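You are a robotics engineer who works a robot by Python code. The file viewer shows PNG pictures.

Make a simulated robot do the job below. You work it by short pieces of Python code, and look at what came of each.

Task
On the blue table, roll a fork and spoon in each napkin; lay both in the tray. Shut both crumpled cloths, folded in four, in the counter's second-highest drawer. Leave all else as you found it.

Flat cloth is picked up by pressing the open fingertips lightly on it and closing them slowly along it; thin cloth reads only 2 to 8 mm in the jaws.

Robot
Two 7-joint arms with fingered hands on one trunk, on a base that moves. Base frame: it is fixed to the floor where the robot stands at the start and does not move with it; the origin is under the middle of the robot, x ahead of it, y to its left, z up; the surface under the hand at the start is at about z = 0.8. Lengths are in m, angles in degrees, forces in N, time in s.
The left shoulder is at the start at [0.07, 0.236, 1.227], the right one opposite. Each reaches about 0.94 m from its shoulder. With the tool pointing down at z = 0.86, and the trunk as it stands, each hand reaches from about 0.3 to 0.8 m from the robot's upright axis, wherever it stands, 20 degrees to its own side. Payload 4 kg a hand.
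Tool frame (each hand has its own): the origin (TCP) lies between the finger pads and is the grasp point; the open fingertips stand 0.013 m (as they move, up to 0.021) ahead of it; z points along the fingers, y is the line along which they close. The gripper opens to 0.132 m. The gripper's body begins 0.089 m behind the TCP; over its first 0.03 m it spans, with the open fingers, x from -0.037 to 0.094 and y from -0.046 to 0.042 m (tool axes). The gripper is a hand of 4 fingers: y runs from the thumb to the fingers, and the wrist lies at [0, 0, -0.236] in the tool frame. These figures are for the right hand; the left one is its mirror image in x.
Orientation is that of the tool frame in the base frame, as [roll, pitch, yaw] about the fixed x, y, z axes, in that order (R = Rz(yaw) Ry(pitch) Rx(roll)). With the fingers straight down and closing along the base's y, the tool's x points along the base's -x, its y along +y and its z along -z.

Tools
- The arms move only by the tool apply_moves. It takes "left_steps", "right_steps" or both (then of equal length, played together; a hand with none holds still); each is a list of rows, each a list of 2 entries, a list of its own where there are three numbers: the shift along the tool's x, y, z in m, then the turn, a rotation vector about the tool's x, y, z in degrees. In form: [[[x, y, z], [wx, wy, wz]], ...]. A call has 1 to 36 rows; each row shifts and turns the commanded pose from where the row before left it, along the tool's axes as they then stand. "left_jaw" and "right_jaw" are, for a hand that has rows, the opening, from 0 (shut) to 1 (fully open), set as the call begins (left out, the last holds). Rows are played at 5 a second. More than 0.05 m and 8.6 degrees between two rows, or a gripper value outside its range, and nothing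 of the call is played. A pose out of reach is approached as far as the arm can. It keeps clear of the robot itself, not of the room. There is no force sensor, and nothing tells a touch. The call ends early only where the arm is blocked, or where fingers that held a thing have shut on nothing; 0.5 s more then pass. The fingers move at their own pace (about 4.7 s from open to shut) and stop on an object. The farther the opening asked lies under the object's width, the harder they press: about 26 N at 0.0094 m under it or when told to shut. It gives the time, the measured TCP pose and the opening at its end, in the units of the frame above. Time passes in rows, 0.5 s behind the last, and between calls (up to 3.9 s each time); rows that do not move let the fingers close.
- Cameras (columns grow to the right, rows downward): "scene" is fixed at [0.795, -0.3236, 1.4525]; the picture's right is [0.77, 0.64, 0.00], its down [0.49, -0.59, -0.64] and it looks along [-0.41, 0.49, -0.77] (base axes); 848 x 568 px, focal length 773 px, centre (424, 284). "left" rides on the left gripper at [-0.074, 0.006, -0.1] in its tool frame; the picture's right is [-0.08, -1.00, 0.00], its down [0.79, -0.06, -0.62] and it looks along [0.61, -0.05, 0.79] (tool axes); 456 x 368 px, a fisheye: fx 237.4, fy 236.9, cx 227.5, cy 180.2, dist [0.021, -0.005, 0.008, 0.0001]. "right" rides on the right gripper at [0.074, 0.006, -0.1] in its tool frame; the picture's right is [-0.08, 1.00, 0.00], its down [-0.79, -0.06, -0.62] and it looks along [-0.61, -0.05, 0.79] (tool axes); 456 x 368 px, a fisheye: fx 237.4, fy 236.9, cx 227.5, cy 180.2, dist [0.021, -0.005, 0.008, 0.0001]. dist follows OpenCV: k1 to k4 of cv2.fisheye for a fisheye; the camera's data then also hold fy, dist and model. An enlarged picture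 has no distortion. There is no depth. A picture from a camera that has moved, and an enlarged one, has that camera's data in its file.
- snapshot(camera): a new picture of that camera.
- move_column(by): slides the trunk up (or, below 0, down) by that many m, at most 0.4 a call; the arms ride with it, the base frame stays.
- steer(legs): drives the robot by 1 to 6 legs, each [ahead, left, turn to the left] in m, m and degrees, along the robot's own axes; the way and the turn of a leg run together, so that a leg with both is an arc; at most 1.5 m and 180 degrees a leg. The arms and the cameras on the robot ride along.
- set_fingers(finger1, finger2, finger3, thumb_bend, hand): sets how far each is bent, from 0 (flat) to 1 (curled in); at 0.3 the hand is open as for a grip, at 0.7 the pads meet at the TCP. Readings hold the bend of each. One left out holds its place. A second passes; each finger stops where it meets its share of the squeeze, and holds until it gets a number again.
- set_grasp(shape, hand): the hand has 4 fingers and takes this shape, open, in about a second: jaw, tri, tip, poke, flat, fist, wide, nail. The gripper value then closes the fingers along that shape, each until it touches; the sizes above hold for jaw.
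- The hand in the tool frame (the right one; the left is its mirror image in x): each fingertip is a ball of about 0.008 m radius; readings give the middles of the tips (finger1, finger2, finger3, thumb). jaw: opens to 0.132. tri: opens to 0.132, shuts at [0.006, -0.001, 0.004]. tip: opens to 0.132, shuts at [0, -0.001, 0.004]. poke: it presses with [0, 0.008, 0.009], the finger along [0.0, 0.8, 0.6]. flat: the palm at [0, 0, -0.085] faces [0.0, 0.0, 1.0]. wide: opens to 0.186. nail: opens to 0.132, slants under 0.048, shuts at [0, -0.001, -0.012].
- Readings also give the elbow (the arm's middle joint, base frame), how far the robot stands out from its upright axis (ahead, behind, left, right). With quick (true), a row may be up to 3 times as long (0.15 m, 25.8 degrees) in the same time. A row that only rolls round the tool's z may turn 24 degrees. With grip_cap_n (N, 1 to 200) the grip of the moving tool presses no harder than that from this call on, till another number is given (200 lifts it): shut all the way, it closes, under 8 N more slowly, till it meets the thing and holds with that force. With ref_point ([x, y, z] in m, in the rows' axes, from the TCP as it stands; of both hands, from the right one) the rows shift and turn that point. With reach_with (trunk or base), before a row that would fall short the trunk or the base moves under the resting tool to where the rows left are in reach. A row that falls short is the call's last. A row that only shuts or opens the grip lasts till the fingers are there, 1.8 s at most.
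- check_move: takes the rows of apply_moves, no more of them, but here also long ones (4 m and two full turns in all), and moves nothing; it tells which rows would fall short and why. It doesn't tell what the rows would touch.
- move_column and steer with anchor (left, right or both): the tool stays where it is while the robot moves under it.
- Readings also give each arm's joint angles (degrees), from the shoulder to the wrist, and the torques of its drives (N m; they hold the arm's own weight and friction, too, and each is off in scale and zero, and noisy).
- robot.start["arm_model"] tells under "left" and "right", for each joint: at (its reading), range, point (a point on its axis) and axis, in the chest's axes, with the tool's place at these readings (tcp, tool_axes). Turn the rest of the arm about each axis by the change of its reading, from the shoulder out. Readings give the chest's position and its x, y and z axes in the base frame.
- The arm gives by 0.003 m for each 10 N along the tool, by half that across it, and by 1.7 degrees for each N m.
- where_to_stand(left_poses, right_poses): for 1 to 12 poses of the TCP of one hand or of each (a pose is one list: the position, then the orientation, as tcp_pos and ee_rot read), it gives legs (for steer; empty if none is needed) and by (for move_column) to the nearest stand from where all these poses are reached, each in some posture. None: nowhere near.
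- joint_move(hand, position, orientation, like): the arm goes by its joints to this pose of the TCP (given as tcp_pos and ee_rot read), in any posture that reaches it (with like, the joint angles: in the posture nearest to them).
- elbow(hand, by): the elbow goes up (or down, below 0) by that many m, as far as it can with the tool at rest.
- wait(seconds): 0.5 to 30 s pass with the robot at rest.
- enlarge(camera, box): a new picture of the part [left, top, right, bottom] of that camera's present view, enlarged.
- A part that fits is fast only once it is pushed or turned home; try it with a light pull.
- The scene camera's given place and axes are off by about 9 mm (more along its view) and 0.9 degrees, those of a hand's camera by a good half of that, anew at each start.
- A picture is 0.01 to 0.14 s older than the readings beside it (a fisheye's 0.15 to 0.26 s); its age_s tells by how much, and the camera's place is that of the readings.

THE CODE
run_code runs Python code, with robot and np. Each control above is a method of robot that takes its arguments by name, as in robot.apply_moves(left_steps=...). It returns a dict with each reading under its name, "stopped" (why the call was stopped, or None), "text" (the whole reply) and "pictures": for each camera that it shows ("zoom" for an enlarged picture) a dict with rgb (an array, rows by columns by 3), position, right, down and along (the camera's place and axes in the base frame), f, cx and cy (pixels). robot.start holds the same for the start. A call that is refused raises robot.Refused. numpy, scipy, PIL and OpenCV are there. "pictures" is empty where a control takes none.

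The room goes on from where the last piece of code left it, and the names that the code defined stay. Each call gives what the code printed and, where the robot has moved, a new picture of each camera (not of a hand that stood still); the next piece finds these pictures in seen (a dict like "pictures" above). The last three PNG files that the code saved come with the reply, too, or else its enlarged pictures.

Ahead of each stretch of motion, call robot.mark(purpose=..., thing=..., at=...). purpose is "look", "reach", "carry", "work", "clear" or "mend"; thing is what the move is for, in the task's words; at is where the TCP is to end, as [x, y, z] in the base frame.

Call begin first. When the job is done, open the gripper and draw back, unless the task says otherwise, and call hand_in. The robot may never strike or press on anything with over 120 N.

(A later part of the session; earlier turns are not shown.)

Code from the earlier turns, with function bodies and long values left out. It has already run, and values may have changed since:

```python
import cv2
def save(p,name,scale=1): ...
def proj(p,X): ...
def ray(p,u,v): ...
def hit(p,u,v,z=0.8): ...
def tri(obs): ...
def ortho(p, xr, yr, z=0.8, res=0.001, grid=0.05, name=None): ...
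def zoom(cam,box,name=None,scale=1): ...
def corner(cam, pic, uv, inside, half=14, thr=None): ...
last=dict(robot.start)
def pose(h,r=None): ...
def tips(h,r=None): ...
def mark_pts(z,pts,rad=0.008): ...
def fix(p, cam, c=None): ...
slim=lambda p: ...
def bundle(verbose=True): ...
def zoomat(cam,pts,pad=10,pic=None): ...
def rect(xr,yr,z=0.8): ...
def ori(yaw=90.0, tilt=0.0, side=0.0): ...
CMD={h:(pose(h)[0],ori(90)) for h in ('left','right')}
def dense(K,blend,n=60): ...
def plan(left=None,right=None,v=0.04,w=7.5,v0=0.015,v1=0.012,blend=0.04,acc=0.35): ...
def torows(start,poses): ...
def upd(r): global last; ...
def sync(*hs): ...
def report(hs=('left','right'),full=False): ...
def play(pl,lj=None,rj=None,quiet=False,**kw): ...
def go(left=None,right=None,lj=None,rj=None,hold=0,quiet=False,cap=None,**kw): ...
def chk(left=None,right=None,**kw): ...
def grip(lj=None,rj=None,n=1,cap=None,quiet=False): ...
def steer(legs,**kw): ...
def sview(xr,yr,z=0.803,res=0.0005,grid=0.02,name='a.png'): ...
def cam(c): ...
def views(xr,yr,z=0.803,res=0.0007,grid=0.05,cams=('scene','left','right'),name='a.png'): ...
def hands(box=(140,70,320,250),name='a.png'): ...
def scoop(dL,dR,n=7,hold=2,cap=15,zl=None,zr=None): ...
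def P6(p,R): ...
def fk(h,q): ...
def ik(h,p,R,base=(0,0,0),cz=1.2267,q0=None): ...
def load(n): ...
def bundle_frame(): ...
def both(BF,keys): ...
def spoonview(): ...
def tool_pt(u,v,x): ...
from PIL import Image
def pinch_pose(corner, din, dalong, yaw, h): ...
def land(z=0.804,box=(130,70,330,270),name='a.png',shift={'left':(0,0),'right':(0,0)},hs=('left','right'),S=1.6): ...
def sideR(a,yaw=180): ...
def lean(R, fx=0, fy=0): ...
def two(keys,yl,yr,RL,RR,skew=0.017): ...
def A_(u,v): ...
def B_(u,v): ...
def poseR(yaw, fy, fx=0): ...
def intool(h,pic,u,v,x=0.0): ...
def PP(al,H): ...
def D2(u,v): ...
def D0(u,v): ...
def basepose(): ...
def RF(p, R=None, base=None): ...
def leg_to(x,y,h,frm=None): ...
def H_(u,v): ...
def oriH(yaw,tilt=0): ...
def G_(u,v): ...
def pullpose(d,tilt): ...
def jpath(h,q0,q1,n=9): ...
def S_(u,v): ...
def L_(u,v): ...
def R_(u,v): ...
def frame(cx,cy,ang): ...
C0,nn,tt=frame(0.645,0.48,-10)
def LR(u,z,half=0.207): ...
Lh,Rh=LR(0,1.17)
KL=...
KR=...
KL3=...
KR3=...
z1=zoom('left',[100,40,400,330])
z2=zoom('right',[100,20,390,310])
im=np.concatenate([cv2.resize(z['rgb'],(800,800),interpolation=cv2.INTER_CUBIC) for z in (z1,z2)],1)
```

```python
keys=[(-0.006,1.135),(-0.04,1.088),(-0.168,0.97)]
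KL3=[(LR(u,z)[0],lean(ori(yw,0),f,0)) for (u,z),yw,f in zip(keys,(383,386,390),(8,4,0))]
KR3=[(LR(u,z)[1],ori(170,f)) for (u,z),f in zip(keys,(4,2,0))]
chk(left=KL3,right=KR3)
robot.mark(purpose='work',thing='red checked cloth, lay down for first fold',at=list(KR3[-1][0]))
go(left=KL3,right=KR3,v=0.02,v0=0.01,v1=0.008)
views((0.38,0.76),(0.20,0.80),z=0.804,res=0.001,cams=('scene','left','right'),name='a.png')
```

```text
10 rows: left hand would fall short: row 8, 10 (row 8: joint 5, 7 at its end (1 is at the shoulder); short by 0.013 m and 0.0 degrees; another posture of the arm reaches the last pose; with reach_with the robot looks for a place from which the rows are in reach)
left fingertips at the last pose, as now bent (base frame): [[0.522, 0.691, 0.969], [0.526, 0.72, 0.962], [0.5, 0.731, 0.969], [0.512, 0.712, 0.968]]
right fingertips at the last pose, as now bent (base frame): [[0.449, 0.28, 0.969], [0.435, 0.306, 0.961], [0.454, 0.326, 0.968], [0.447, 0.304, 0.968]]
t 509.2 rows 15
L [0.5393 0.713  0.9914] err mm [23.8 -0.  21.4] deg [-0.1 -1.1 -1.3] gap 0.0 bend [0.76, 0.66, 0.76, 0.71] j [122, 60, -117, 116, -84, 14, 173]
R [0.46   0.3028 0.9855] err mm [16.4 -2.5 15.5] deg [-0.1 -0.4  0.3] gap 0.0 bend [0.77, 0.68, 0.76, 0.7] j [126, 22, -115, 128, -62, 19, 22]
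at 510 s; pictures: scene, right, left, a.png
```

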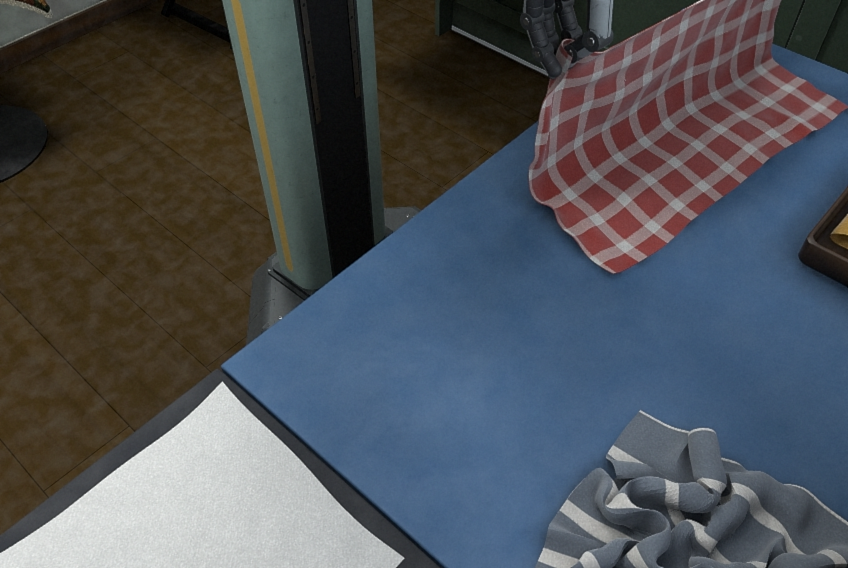

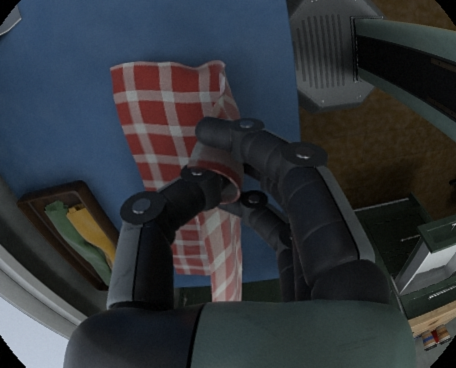

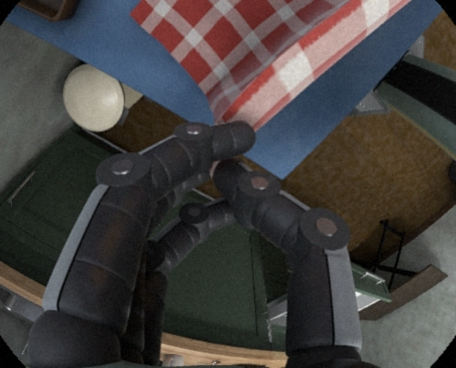

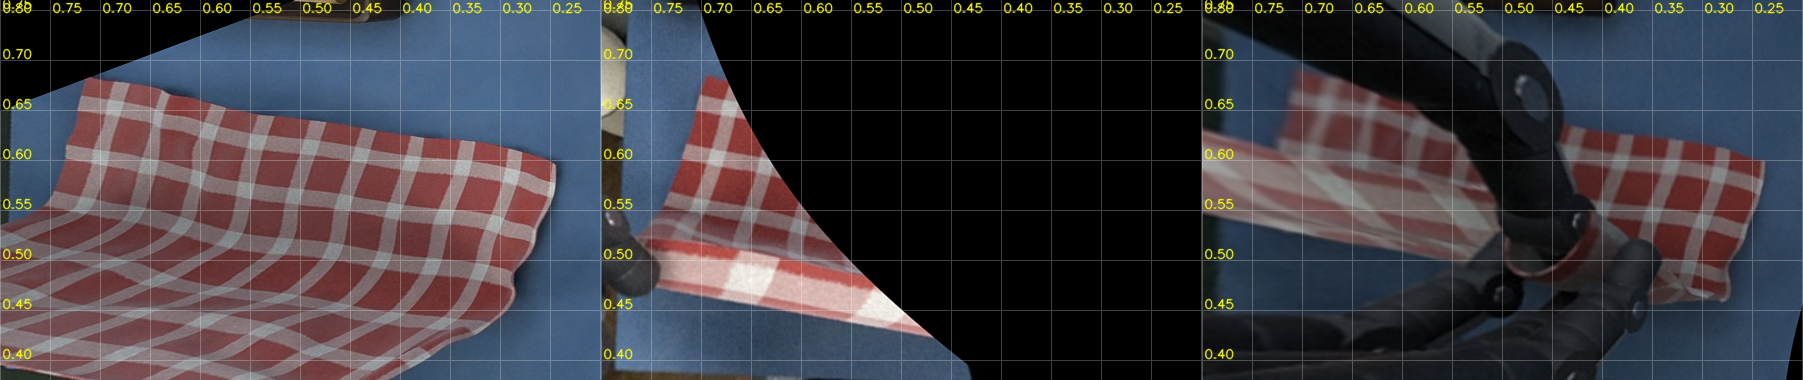

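```python
def rows_ok(left=None,right=None,**kw):
    import io,contextlib
    b=io.StringIO()
    with contextlib.redirect_stdout(b): chk(left=left,right=right,**kw)
    s=b.getvalue().split('\n')[0]; return ('every row is in reach' in s), s
def sgo(left=None,right=None,**kw):
    ok,s=rows_ok(left,right,w=8.4,v=0.045)
    if not ok: raise RuntimeError('not moved: '+s)
    return go(left=left,right=right,**kw)
sync('left','right')
a=np.radians(-10.6); nn=np.array([np.cos(a),np.sin(a),0]); tt=np.array([-np.sin(a),np.cos(a),0])
def NT(n,t,z): return n*nn+t*tt+np.array([0,0,z])
KL=[(NT(0.372,0.795,0.965),ori(381,0)),(NT(0.40,0.792,0.935),ori(382,0)),(NT(0.475,0.789,0.882),ori(385,0)),(NT(0.524,0.787,0.836),ori(386,0))]
KR=[(NT(0.372,0.378,0.965),ori(170,0)),(NT(0.40,0.375,0.935),ori(170,-6)),(NT(0.468,0.371,0.882),ori(170,-15)),(NT(0.505,0.369,0.836),ori(170,-22))]
print(rows_ok(KL,KR,w=8.4,v=0.045))
robot.mark(purpose='work',thing='red checked cloth, first fold',at=list(KR[-1][0]))
sgo(left=KL,right=KR,v=0.018,v0=0.008,v1=0.006,blend=0.015)
views((0.38,0.76),(0.20,0.80),z=0.806,res=0.001,cams=('scene','left','right'),name='a.png')
```

```text
(True, '9 rows: every row is in reach')
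t 513.1 rows 15
L [0.659  0.6767 0.8354] err mm [-0.8 -0.5 -0.6] deg [-0.1  0.6 -0.1] gap 0.0 bend [0.76, 0.66, 0.76, 0.71] j [99, 39, -120, 83, -67, 10, 161]
R [0.5639 0.27   0.8355] err mm [-0.4  0.2 -0.5] deg [-0.   0.3 -0.3] gap 0.0 bend [0.77, 0.68, 0.76, 0.7] j [100, 15, -127, 81, -63, 36, -16]
at 513 s; pictures: scene, right, left, a.png
```

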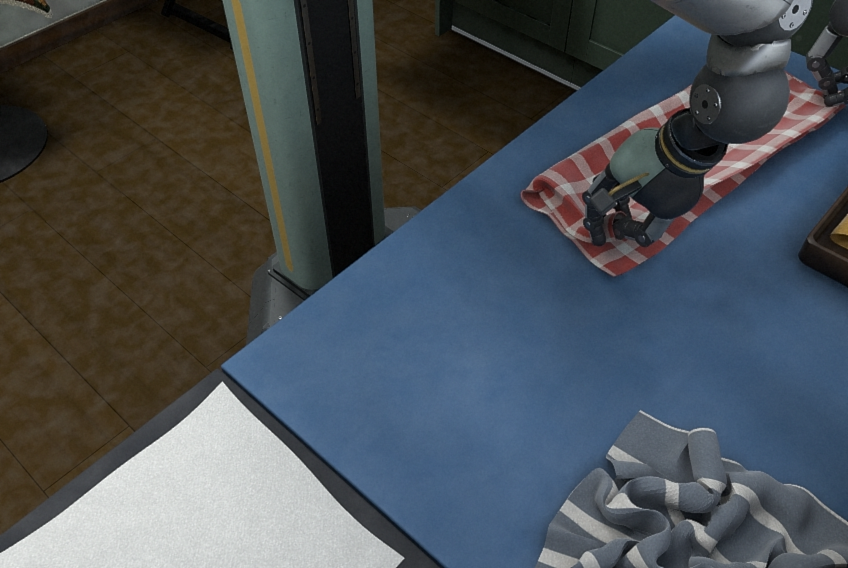

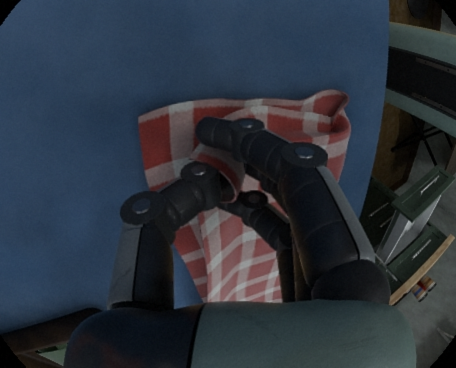

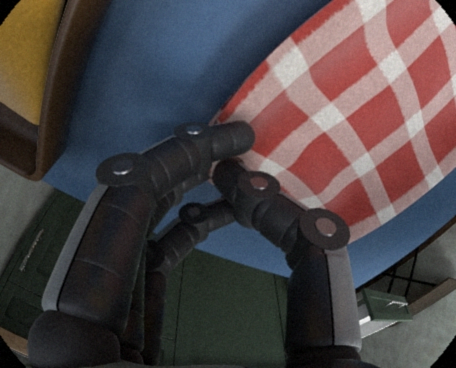

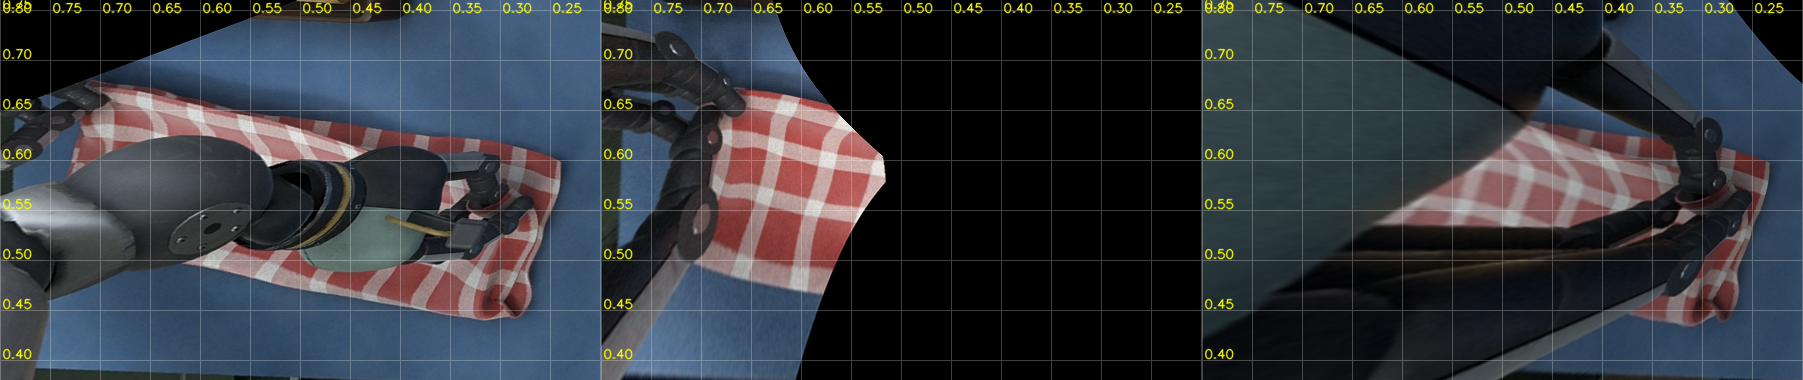

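```python
z2=zoom('right',[125,60,365,300]); z1=zoom('left',[150,20,400,280])
im=np.concatenate([cv2.resize(z['rgb'],(800,800),interpolation=cv2.INTER_CUBIC) for z in (z1,z2)],1); Image.fromarray(im).save('a.png')
save(zoom('scene',[510,150,680,290]),'b.png',1.2); save(zoom('scene',[730,50,848,170]),'c.png')
```

```text
at 513 s; pictures: a.png, b.png, c.png
```

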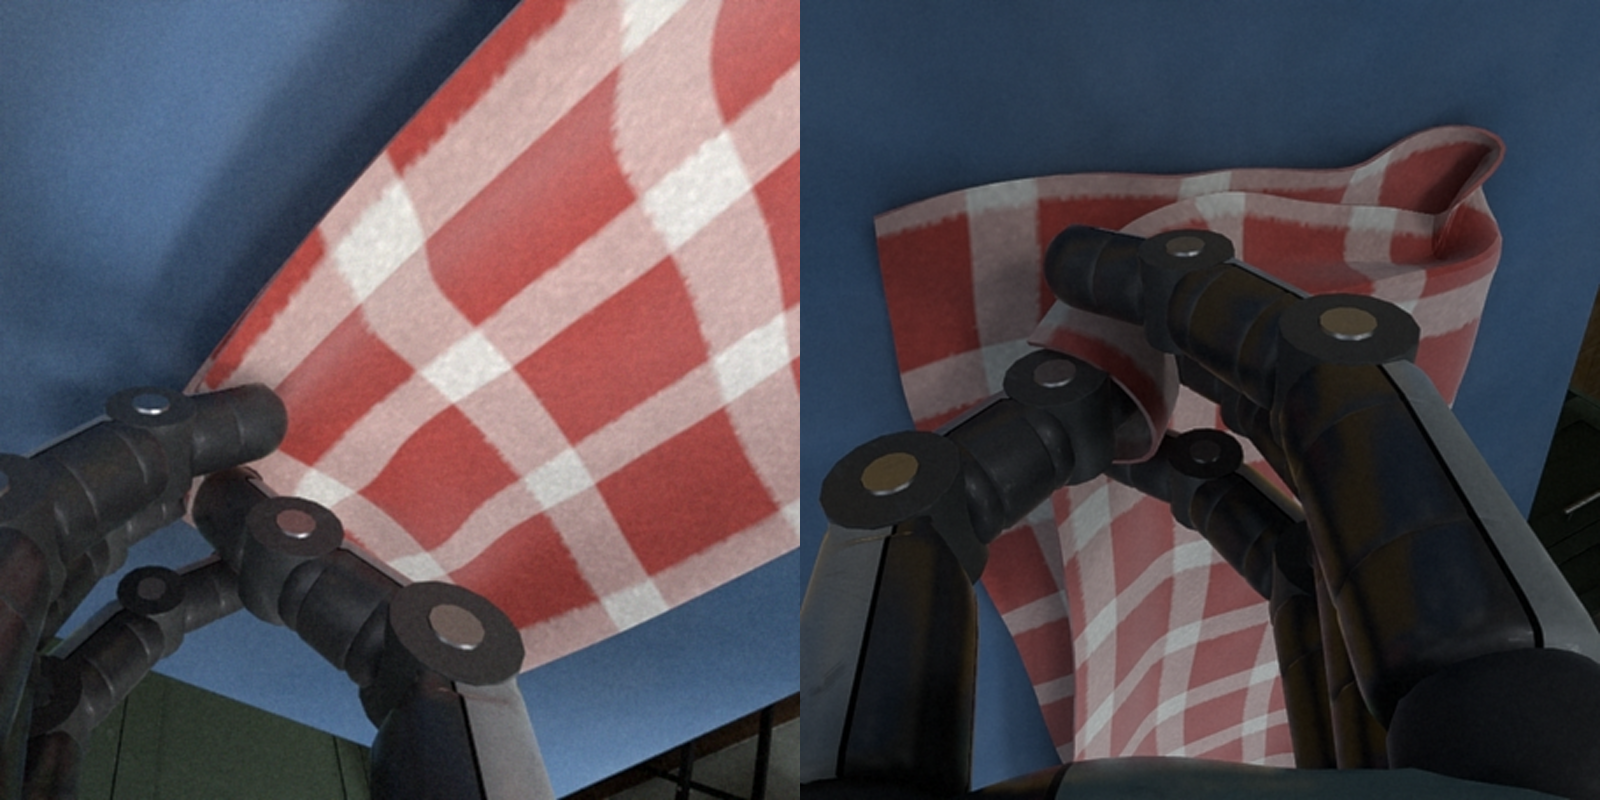

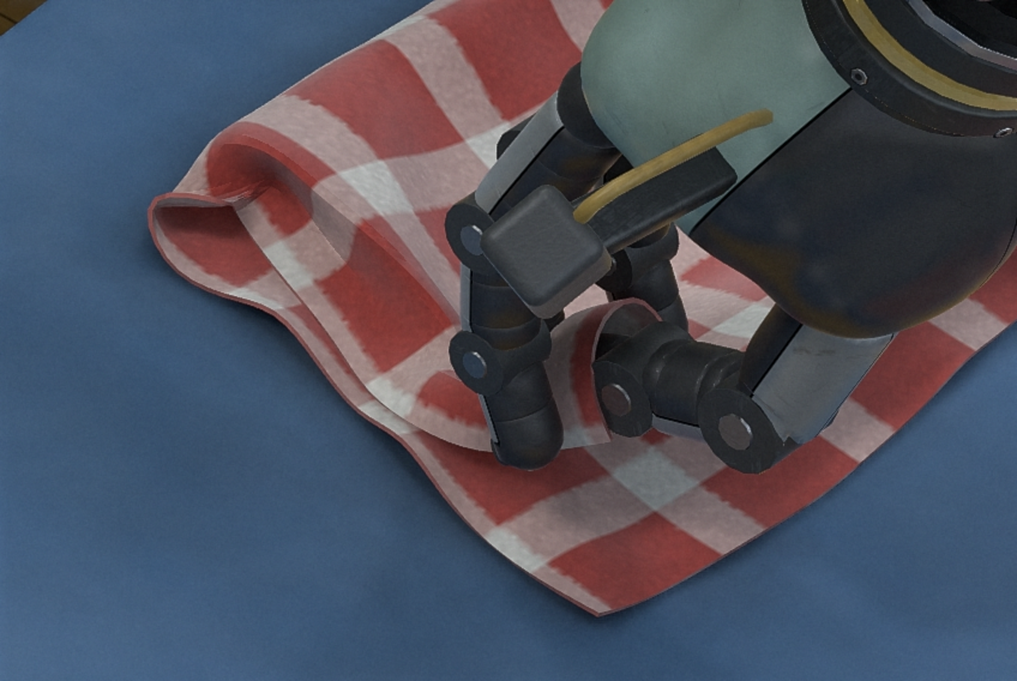

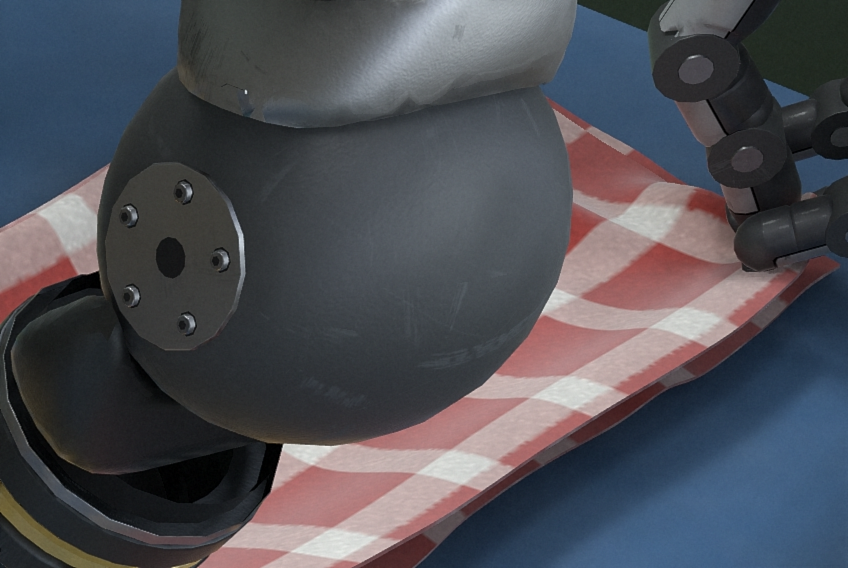

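```python
robot.mark(purpose='clear',thing='red checked cloth, first fold',at=list(NT(0.575,0.367,0.88)))
KL=[(NT(0.525,0.788,0.830),ori(386,0)),(NT(0.526,0.790,0.831),ori(386,0))]
KR=[(NT(0.517,0.367,0.832),ori(170,-20)),(NT(0.535,0.367,0.833),ori(170,-12))]
sgo(left=KL,right=KR,lj=0.34,rj=0.25,v=0.004,v0=0.004,v1=0.004,quiet=True)
KL=[(NT(0.526,0.794,0.845),ori(384,0)),(NT(0.51,0.78,0.89),ori(370,0))]
KR=[(NT(0.568,0.368,0.837),ori(170,-4)),(NT(0.572,0.36,0.885),ori(170,0))]
sgo(left=KL,right=KR,v=0.012,v0=0.006,v1=0.01)
views((0.38,0.76),(0.20,0.80),z=0.806,res=0.001,cams=('scene','left','right'),name='a.png')
save(zoom('scene',[510,40,848,290]),'b.png',1.4)
```

```text
t 518.1 rows 8
L [0.6441 0.6717 0.8894] err mm [-0.7 -1.2 -0.6] deg [-0.1  0.5  0. ] gap 0.0447 bend [0.56, 0.56, 0.57, 0.56] j [106, 41, -120, 90, -71, 12, 149]
R [0.6283 0.2464 0.8843] err mm [-0.2 -2.2 -0.7] deg [-0.2  0.1 -0.2] gap 0.0335 bend [0.6, 0.6, 0.6, 0.6] j [109, 21, -125, 93, -62, 16, -10]
at 518 s; pictures: scene, right, left, a.png, b.png
```

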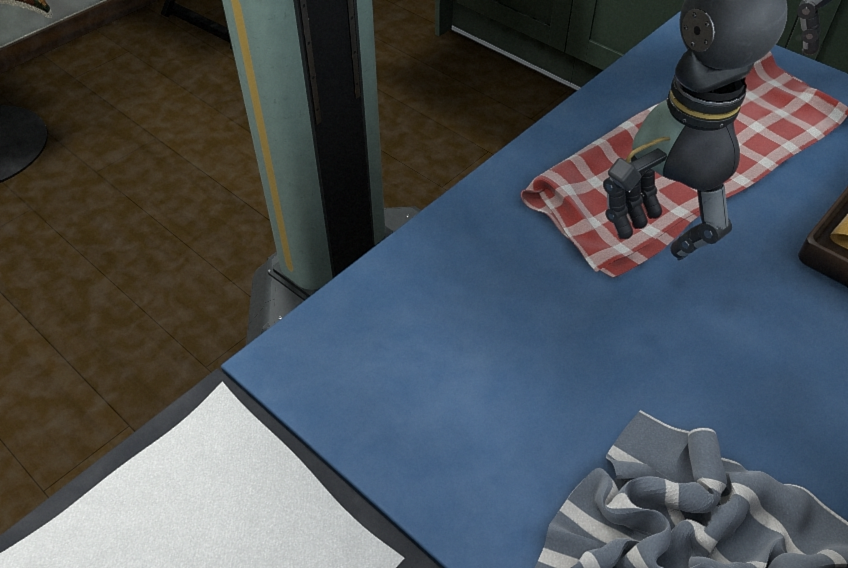

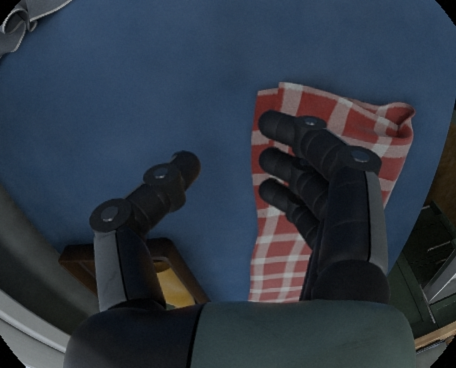

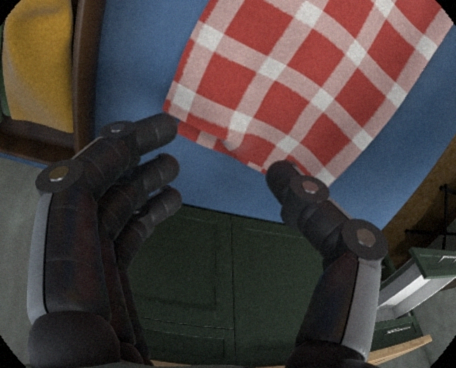

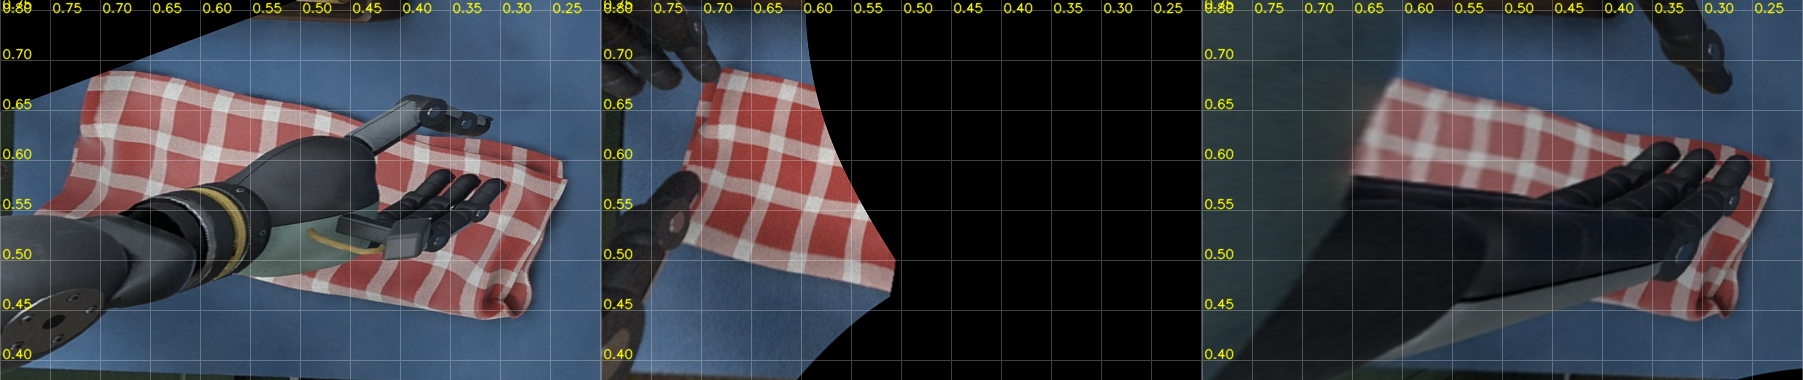

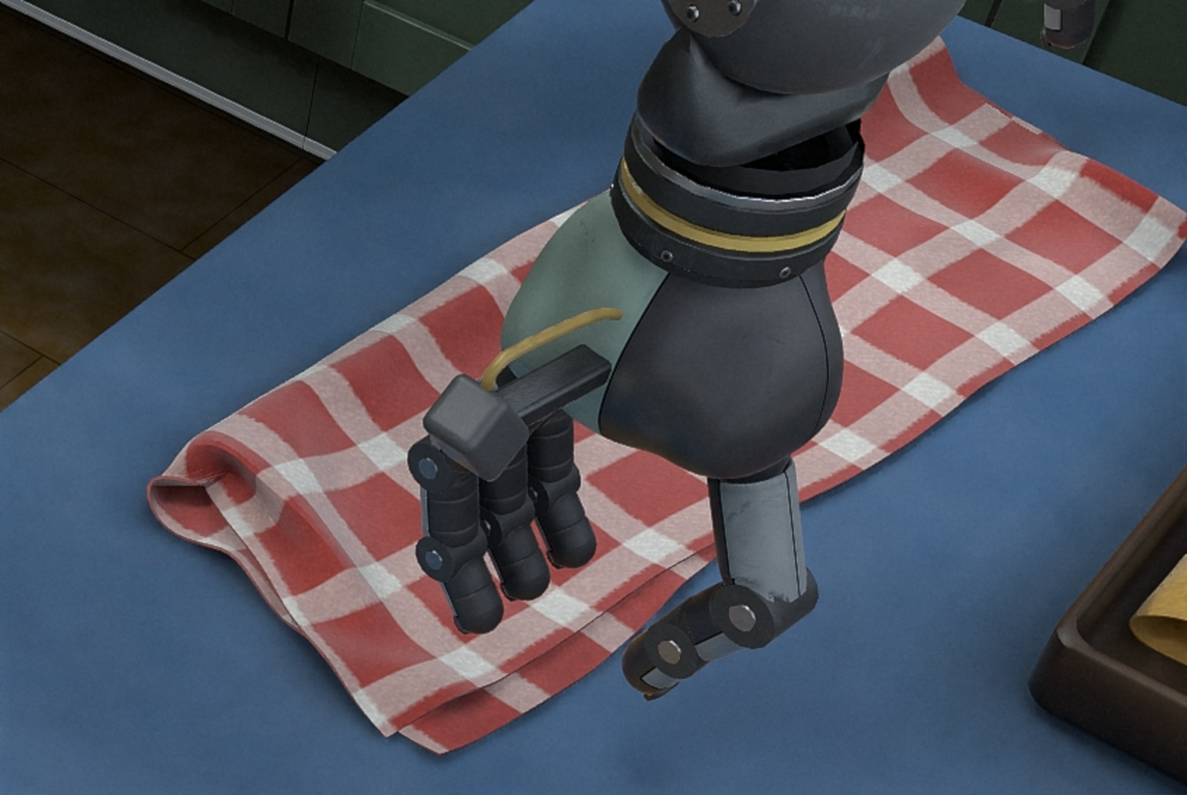

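```python
KL=[([0.62,0.61,0.915],ori(335,0)),([0.575,0.52,0.90],ori(280,0)),([0.56,0.485,0.865],ori(259.4,0))]
KR=[([0.62,0.20,0.90],ori(172,0)),([0.59,0.12,0.92],ori(175,0)),([0.57,0.08,0.92],ori(176,0))]
robot.mark(purpose='reach',thing='red checked cloth, middle line',at=[0.56,0.485,0.824])
sgo(left=KL,right=KR,lj=0.48,w=8.2,v1=0.008)
views((0.40,0.74),(0.20,0.78),z=0.808,res=0.0008,cams=('scene','left'),name='b.png')
o=land(hs=('left',),box=(70,0,390,320),z=0.808)
```

```text
t 522.3 rows 15
L [0.5598 0.483  0.8653] err mm [-0.2 -2.   0.3] deg [-0.2  0.4  0. ] gap 0.0627 bend [0.51, 0.51, 0.51, 0.51] j [108, 21, -124, 107, -59, 9, 73]
R [0.5692 0.0786 0.9191] err mm [-0.8 -1.4 -0.9] deg [ 0.1  0.2 -0.1] gap 0.0335 bend [0.6, 0.6, 0.6, 0.6] j [117, 49, -126, 108, -70, 12, -31]
at 522 s; pictures: scene, right, left, b.png, a.png
```

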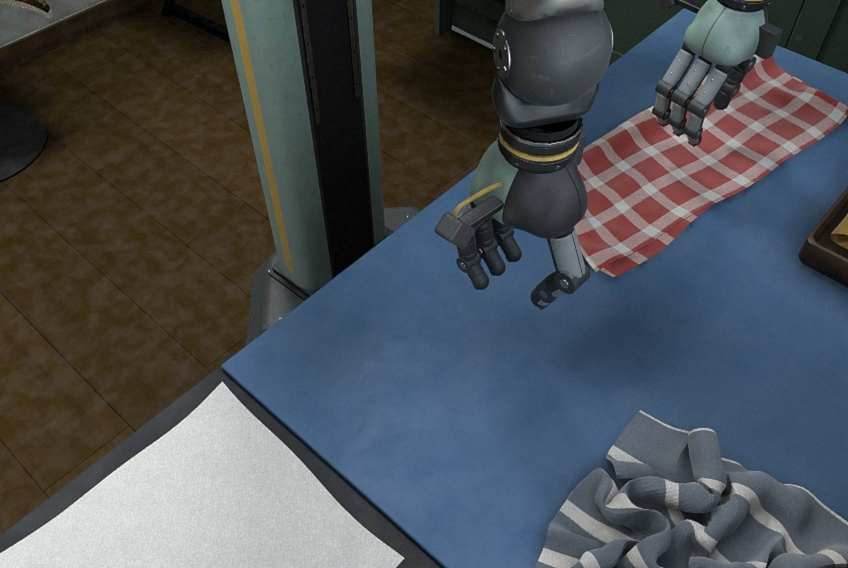

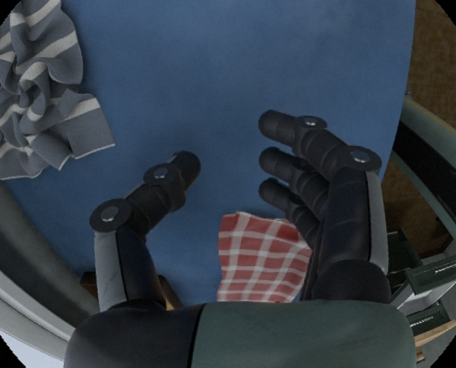

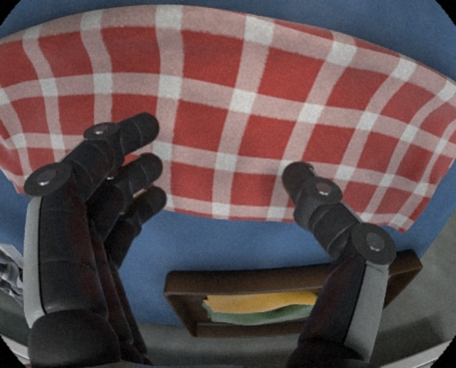

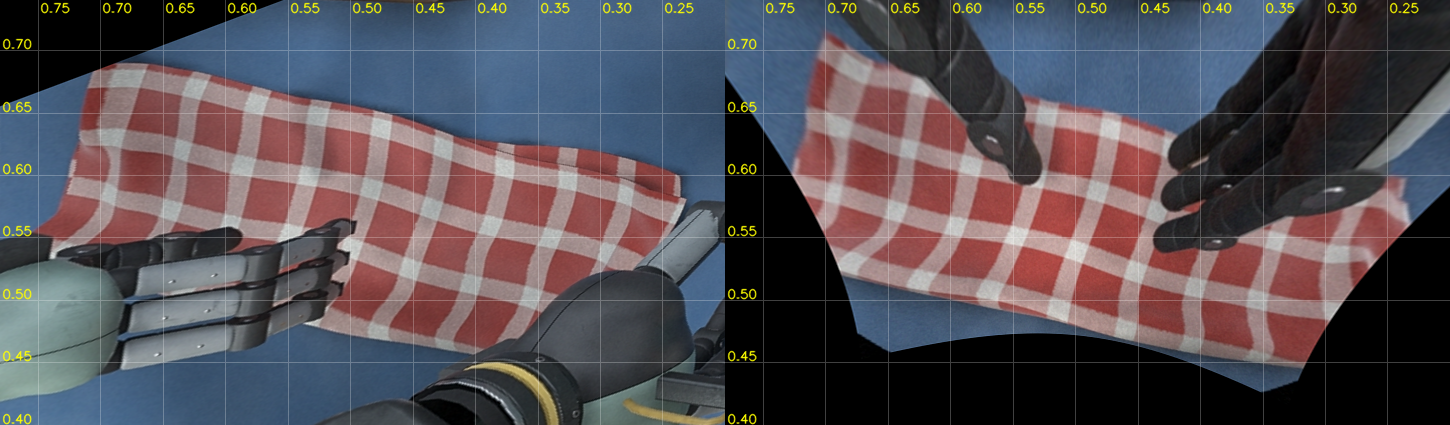

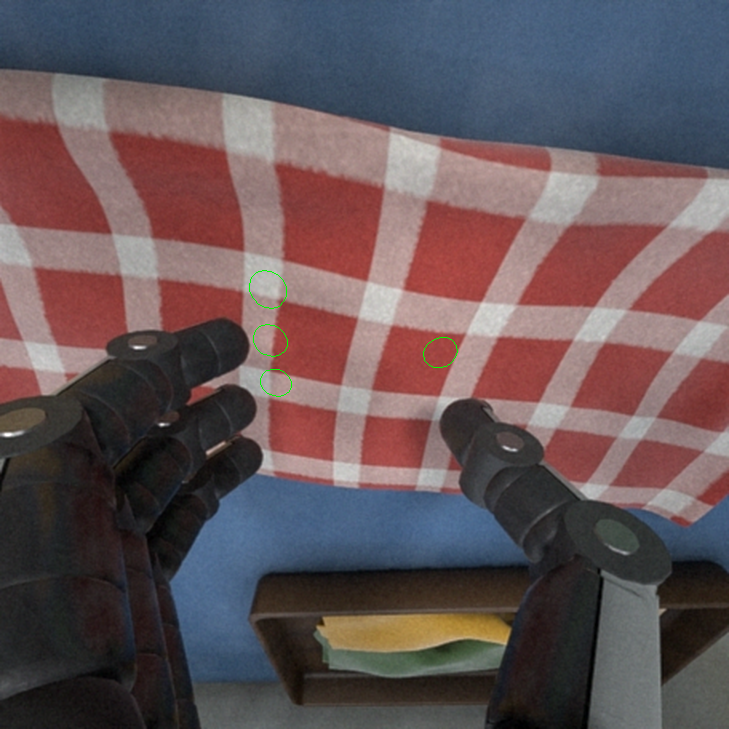

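```python
report(('left','right'), True)
s=cam('scene'); save(s,'scene.png',1.5)
```

```text
L [0.5598 0.483  0.8653] err mm [-0.2 -2.   0.3] deg [-0.2  0.4  0. ] gap 0.0627 bend [0.51, 0.51, 0.51, 0.51] j [108, 21, -124, 107, -59, 9, 73]
   tips [[-0.0231, 0.0394, 0.0052], [0.0003, 0.0399, 0.005], [0.0231, 0.0387, 0.0063], [0.0, -0.0408, 0.0038]] tq [20.35, 0.23, 8.33, -1.77, -0.11, -0.1, -0.03]
R [0.5692 0.0786 0.9191] err mm [-0.8 -1.4 -0.9] deg [ 0.1  0.2 -0.1] gap 0.0335 bend [0.6, 0.6, 0.6, 0.6] j [117, 49, -126, 108, -70, 12, -31]
   tips [[0.023, 0.0237, 0.0053], [-0.0001, 0.0253, 0.0058], [-0.0227, 0.0233, 0.0047], [0.0004, -0.0256, 0.0034]] tq [19.7, -4.57, 7.89, -2.2, 0.0, 0.17, 0.11]
at 522 s; pictures: scene.png
```

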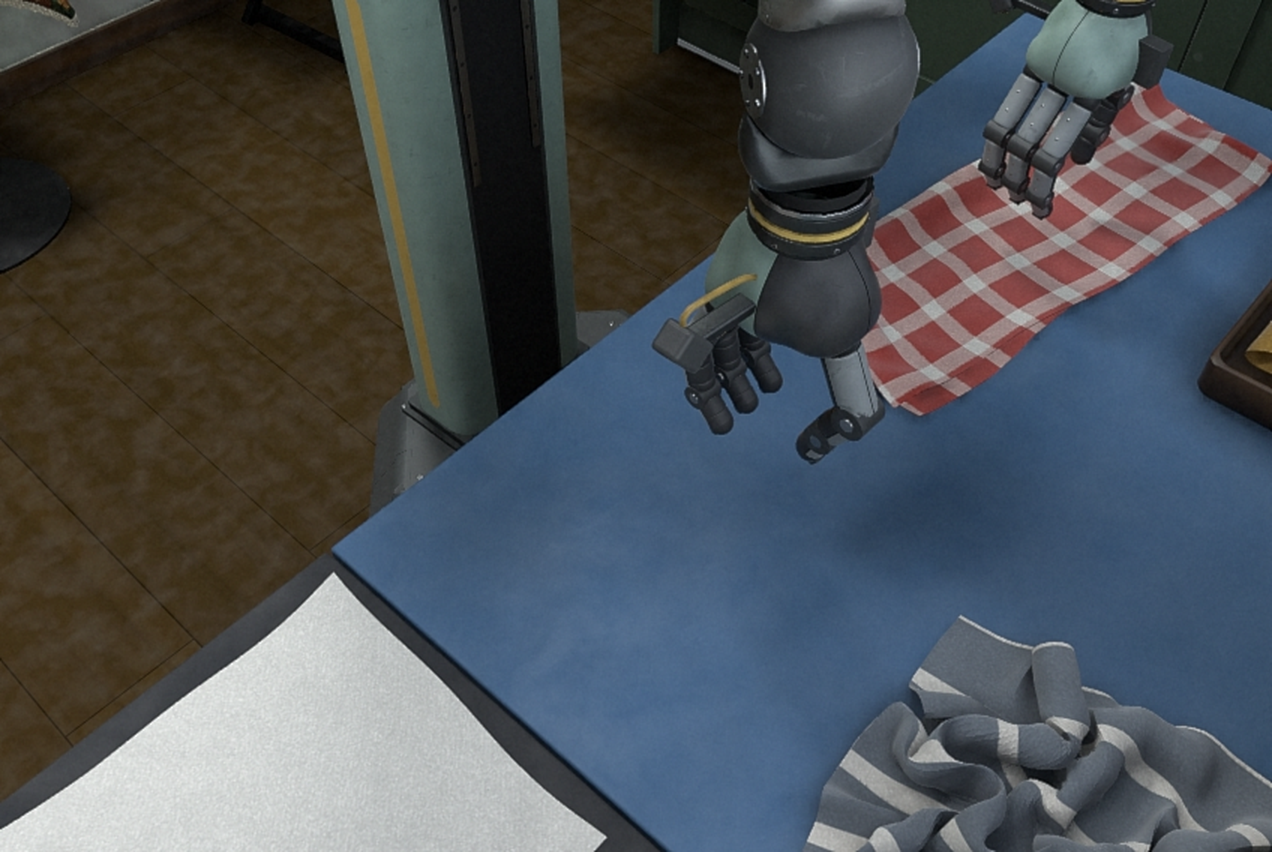

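```python
print(last['t'], last['robot x, y, heading'], CMD['left'][0], CMD['right'][0])
views((0.40,0.75),(0.20,0.80),z=0.806,res=0.0008,cams=('scene','left'),name='a.png')
land(0.806,box=(110,40,350,280),name='b.png',hs=('left',))
```

```text
522.3 [0.065, 0.3913, -0.8] [0.56  0.485 0.865] [0.57 0.08 0.92]
at 522 s; pictures: a.png, b.png
```

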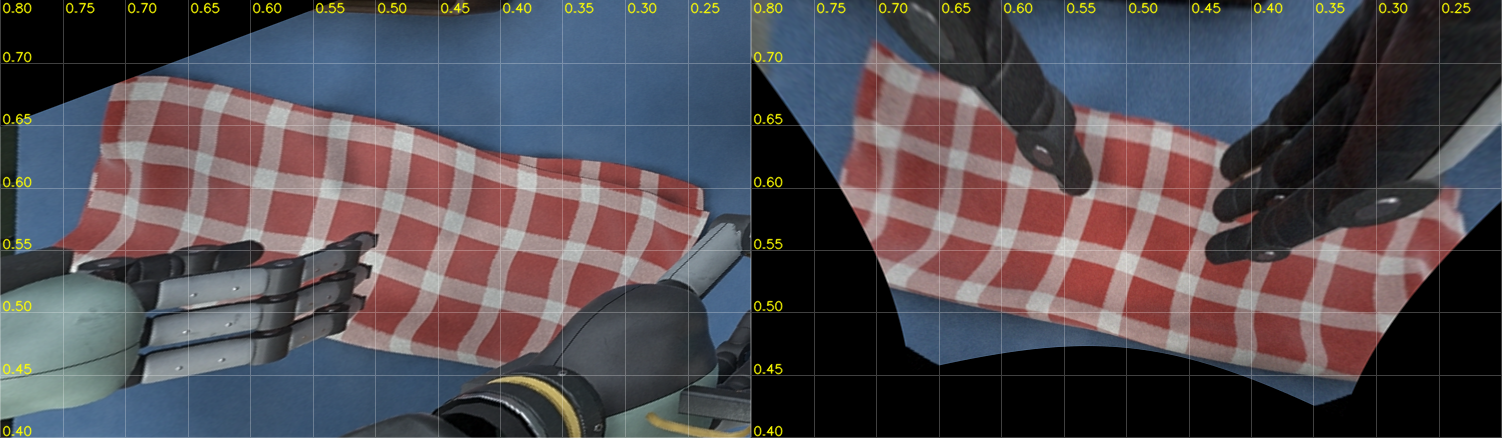

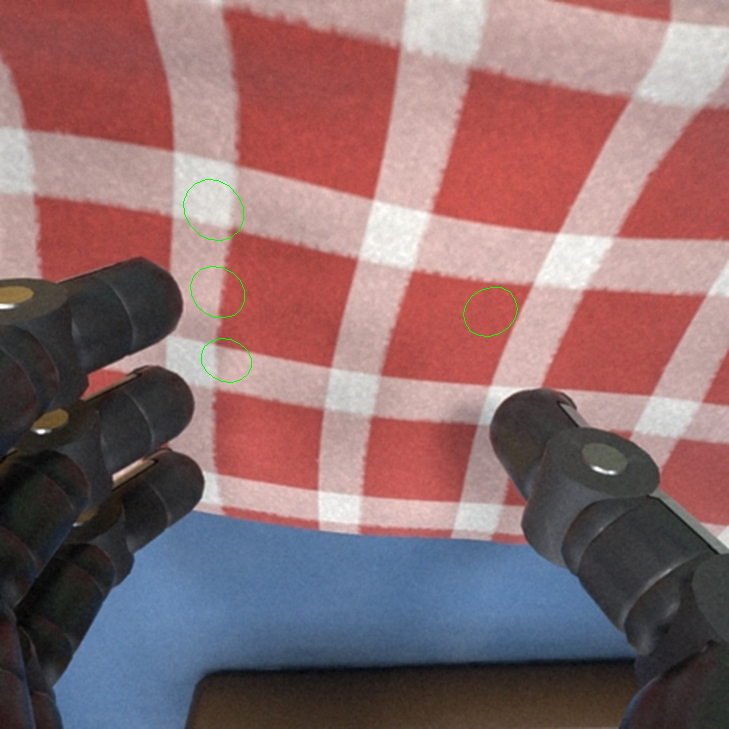

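```python
robot.mark(purpose='reach',thing='red cloth',at=[0.562,0.479,0.8228])
sgo(left=[([0.562,0.479,0.8228],ori(259,0))],v=0.02,v1=0.005)
robot.mark(purpose='work',thing='red cloth',at=[0.562,0.479,0.8228])
grip(lj=0.02,n=12,cap=20)
report(('left',),True)
hands((110,40,350,280),'b.png')
save(zoom('scene',[560,20,848,300]),'a.png',1.5)
```

```text
t 523.7 rows 5
L [0.5613 0.4773 0.824 ] err mm [-0.7 -1.7  1.2] deg [-0.2  0.4  0.4] gap 0.0627 bend [0.51, 0.51, 0.51, 0.51] j [103, 19, -126, 103, -57, 6, 72]
t 528.4 rows 12
L [0.5613 0.477  0.8238] err mm [-0.7 -2.   1. ] deg [-0.2  0.4  0.4] gap 0.0021 bend [0.7, 0.69, 0.69, 0.7] j [103, 19, -126, 103, -57, 6, 72]
L [0.5613 0.477  0.8238] err mm [-0.7 -2.   1. ] deg [-0.2  0.4  0.4] gap 0.0021 bend [0.7, 0.69, 0.69, 0.7] j [103, 19, -126, 103, -57, 6, 72]
   tips [[-0.0221, 0.0093, 0.0051], [0.0007, 0.0085, 0.0047], [0.0237, 0.0087, 0.0051], [-0.0002, -0.0113, 0.0041]] tq [19.99, -0.14, 7.68, -1.24, -0.07, -0.07, 0.03]
at 528 s; pictures: scene, left, b.png, a.png
```

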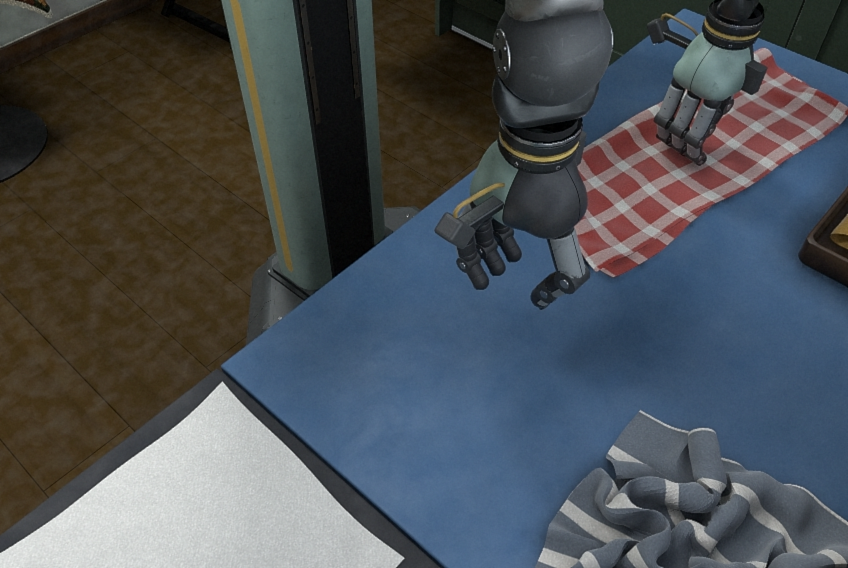

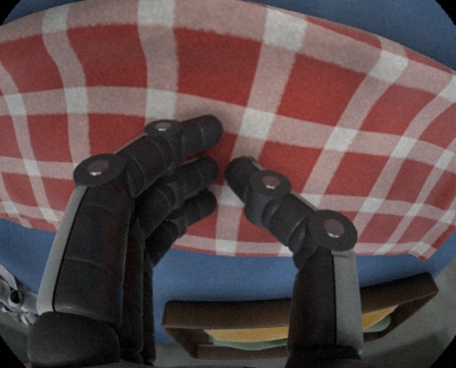

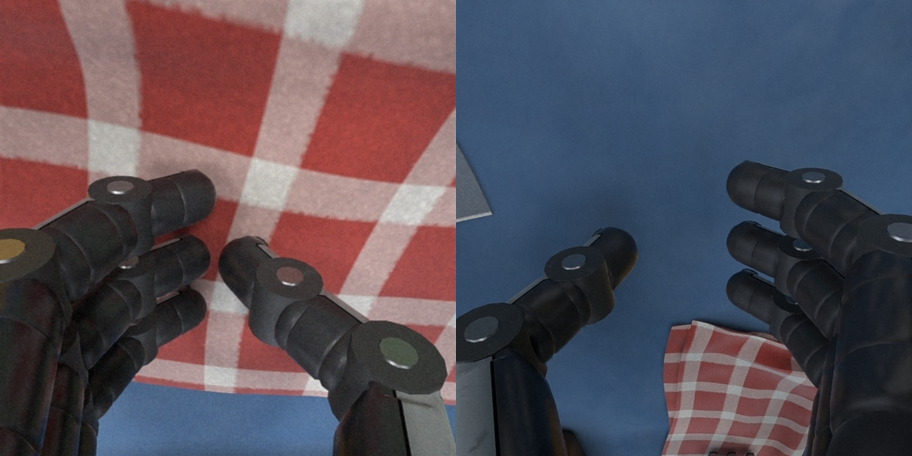

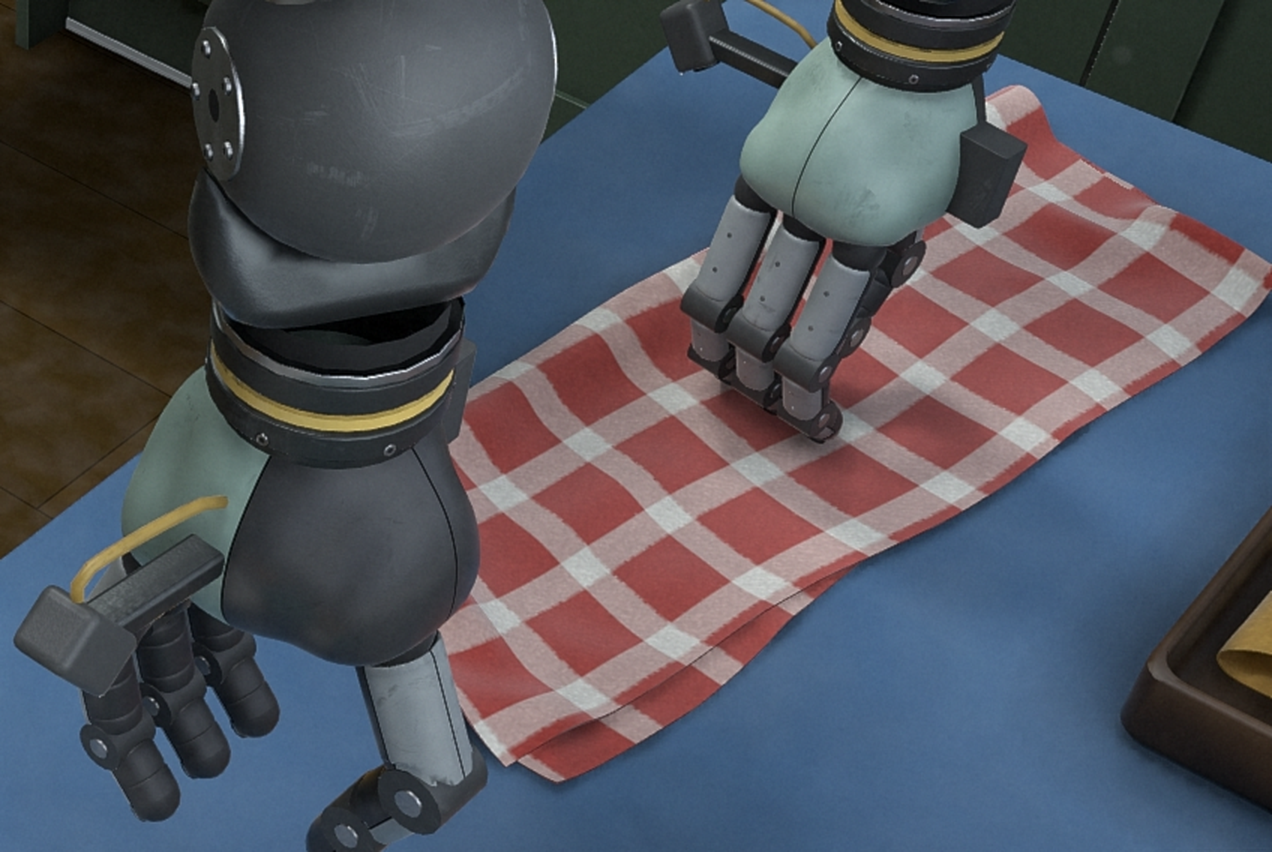

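```python
robot.mark(purpose='mend',thing='red cloth',at=[0.5625,0.4805,0.8182])
go(left=[([0.5625,0.4805,0.8235],ori(259,0))],lj=0.48,hold=8,quiet=True)
report(('left',),True)
go(left=[([0.5625,0.4805,0.8182],ori(259,0))],v=0.003,v0=0.003,v1=0.003)
report(('left',),True)
save(zoom('scene',[640,100,760,200]),'a.png',1.0)
save(zoom('left',[130,70,330,250]),'b.png',1.5)
```

```text
L [0.5617 0.4785 0.8241] err mm [-0.8 -2.   0.6] deg [-0.2  0.4  0.4] gap 0.0624 bend [0.51, 0.51, 0.51, 0.52] j [103, 19, -126, 103, -57, 6, 72]
   tips [[-0.0235, 0.0387, 0.0056], [0.0001, 0.039, 0.0048], [0.0226, 0.0392, 0.0048], [0.0, -0.0418, 0.004]] tq [20.32, -0.06, 7.81, -1.27, -0.1, 0.01, -0.03]
t 531.2 rows 2
L [0.5621 0.4784 0.8217] err mm [-0.4 -2.1  3.5] deg [-0.2  0.2  0.4] gap 0.0624 bend [0.51, 0.51, 0.51, 0.51] j [103, 19, -126, 103, -57, 6, 72]
L [0.5621 0.4784 0.8217] err mm [-0.4 -2.1  3.5] deg [-0.2  0.2  0.4] gap 0.0624 bend [0.51, 0.51, 0.51, 0.51] j [103, 19, -126, 103, -57, 6, 72]
   tips [[-0.0235, 0.0387, 0.0056], [0.0001, 0.039, 0.0048], [0.0226, 0.0392, 0.0048], [0.0, -0.0418, 0.004]] tq [17.35, -0.61, 6.52, -1.58, 0.04, -0.17, -0.06]
at 531 s; pictures: scene, left, a.png, b.png
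```

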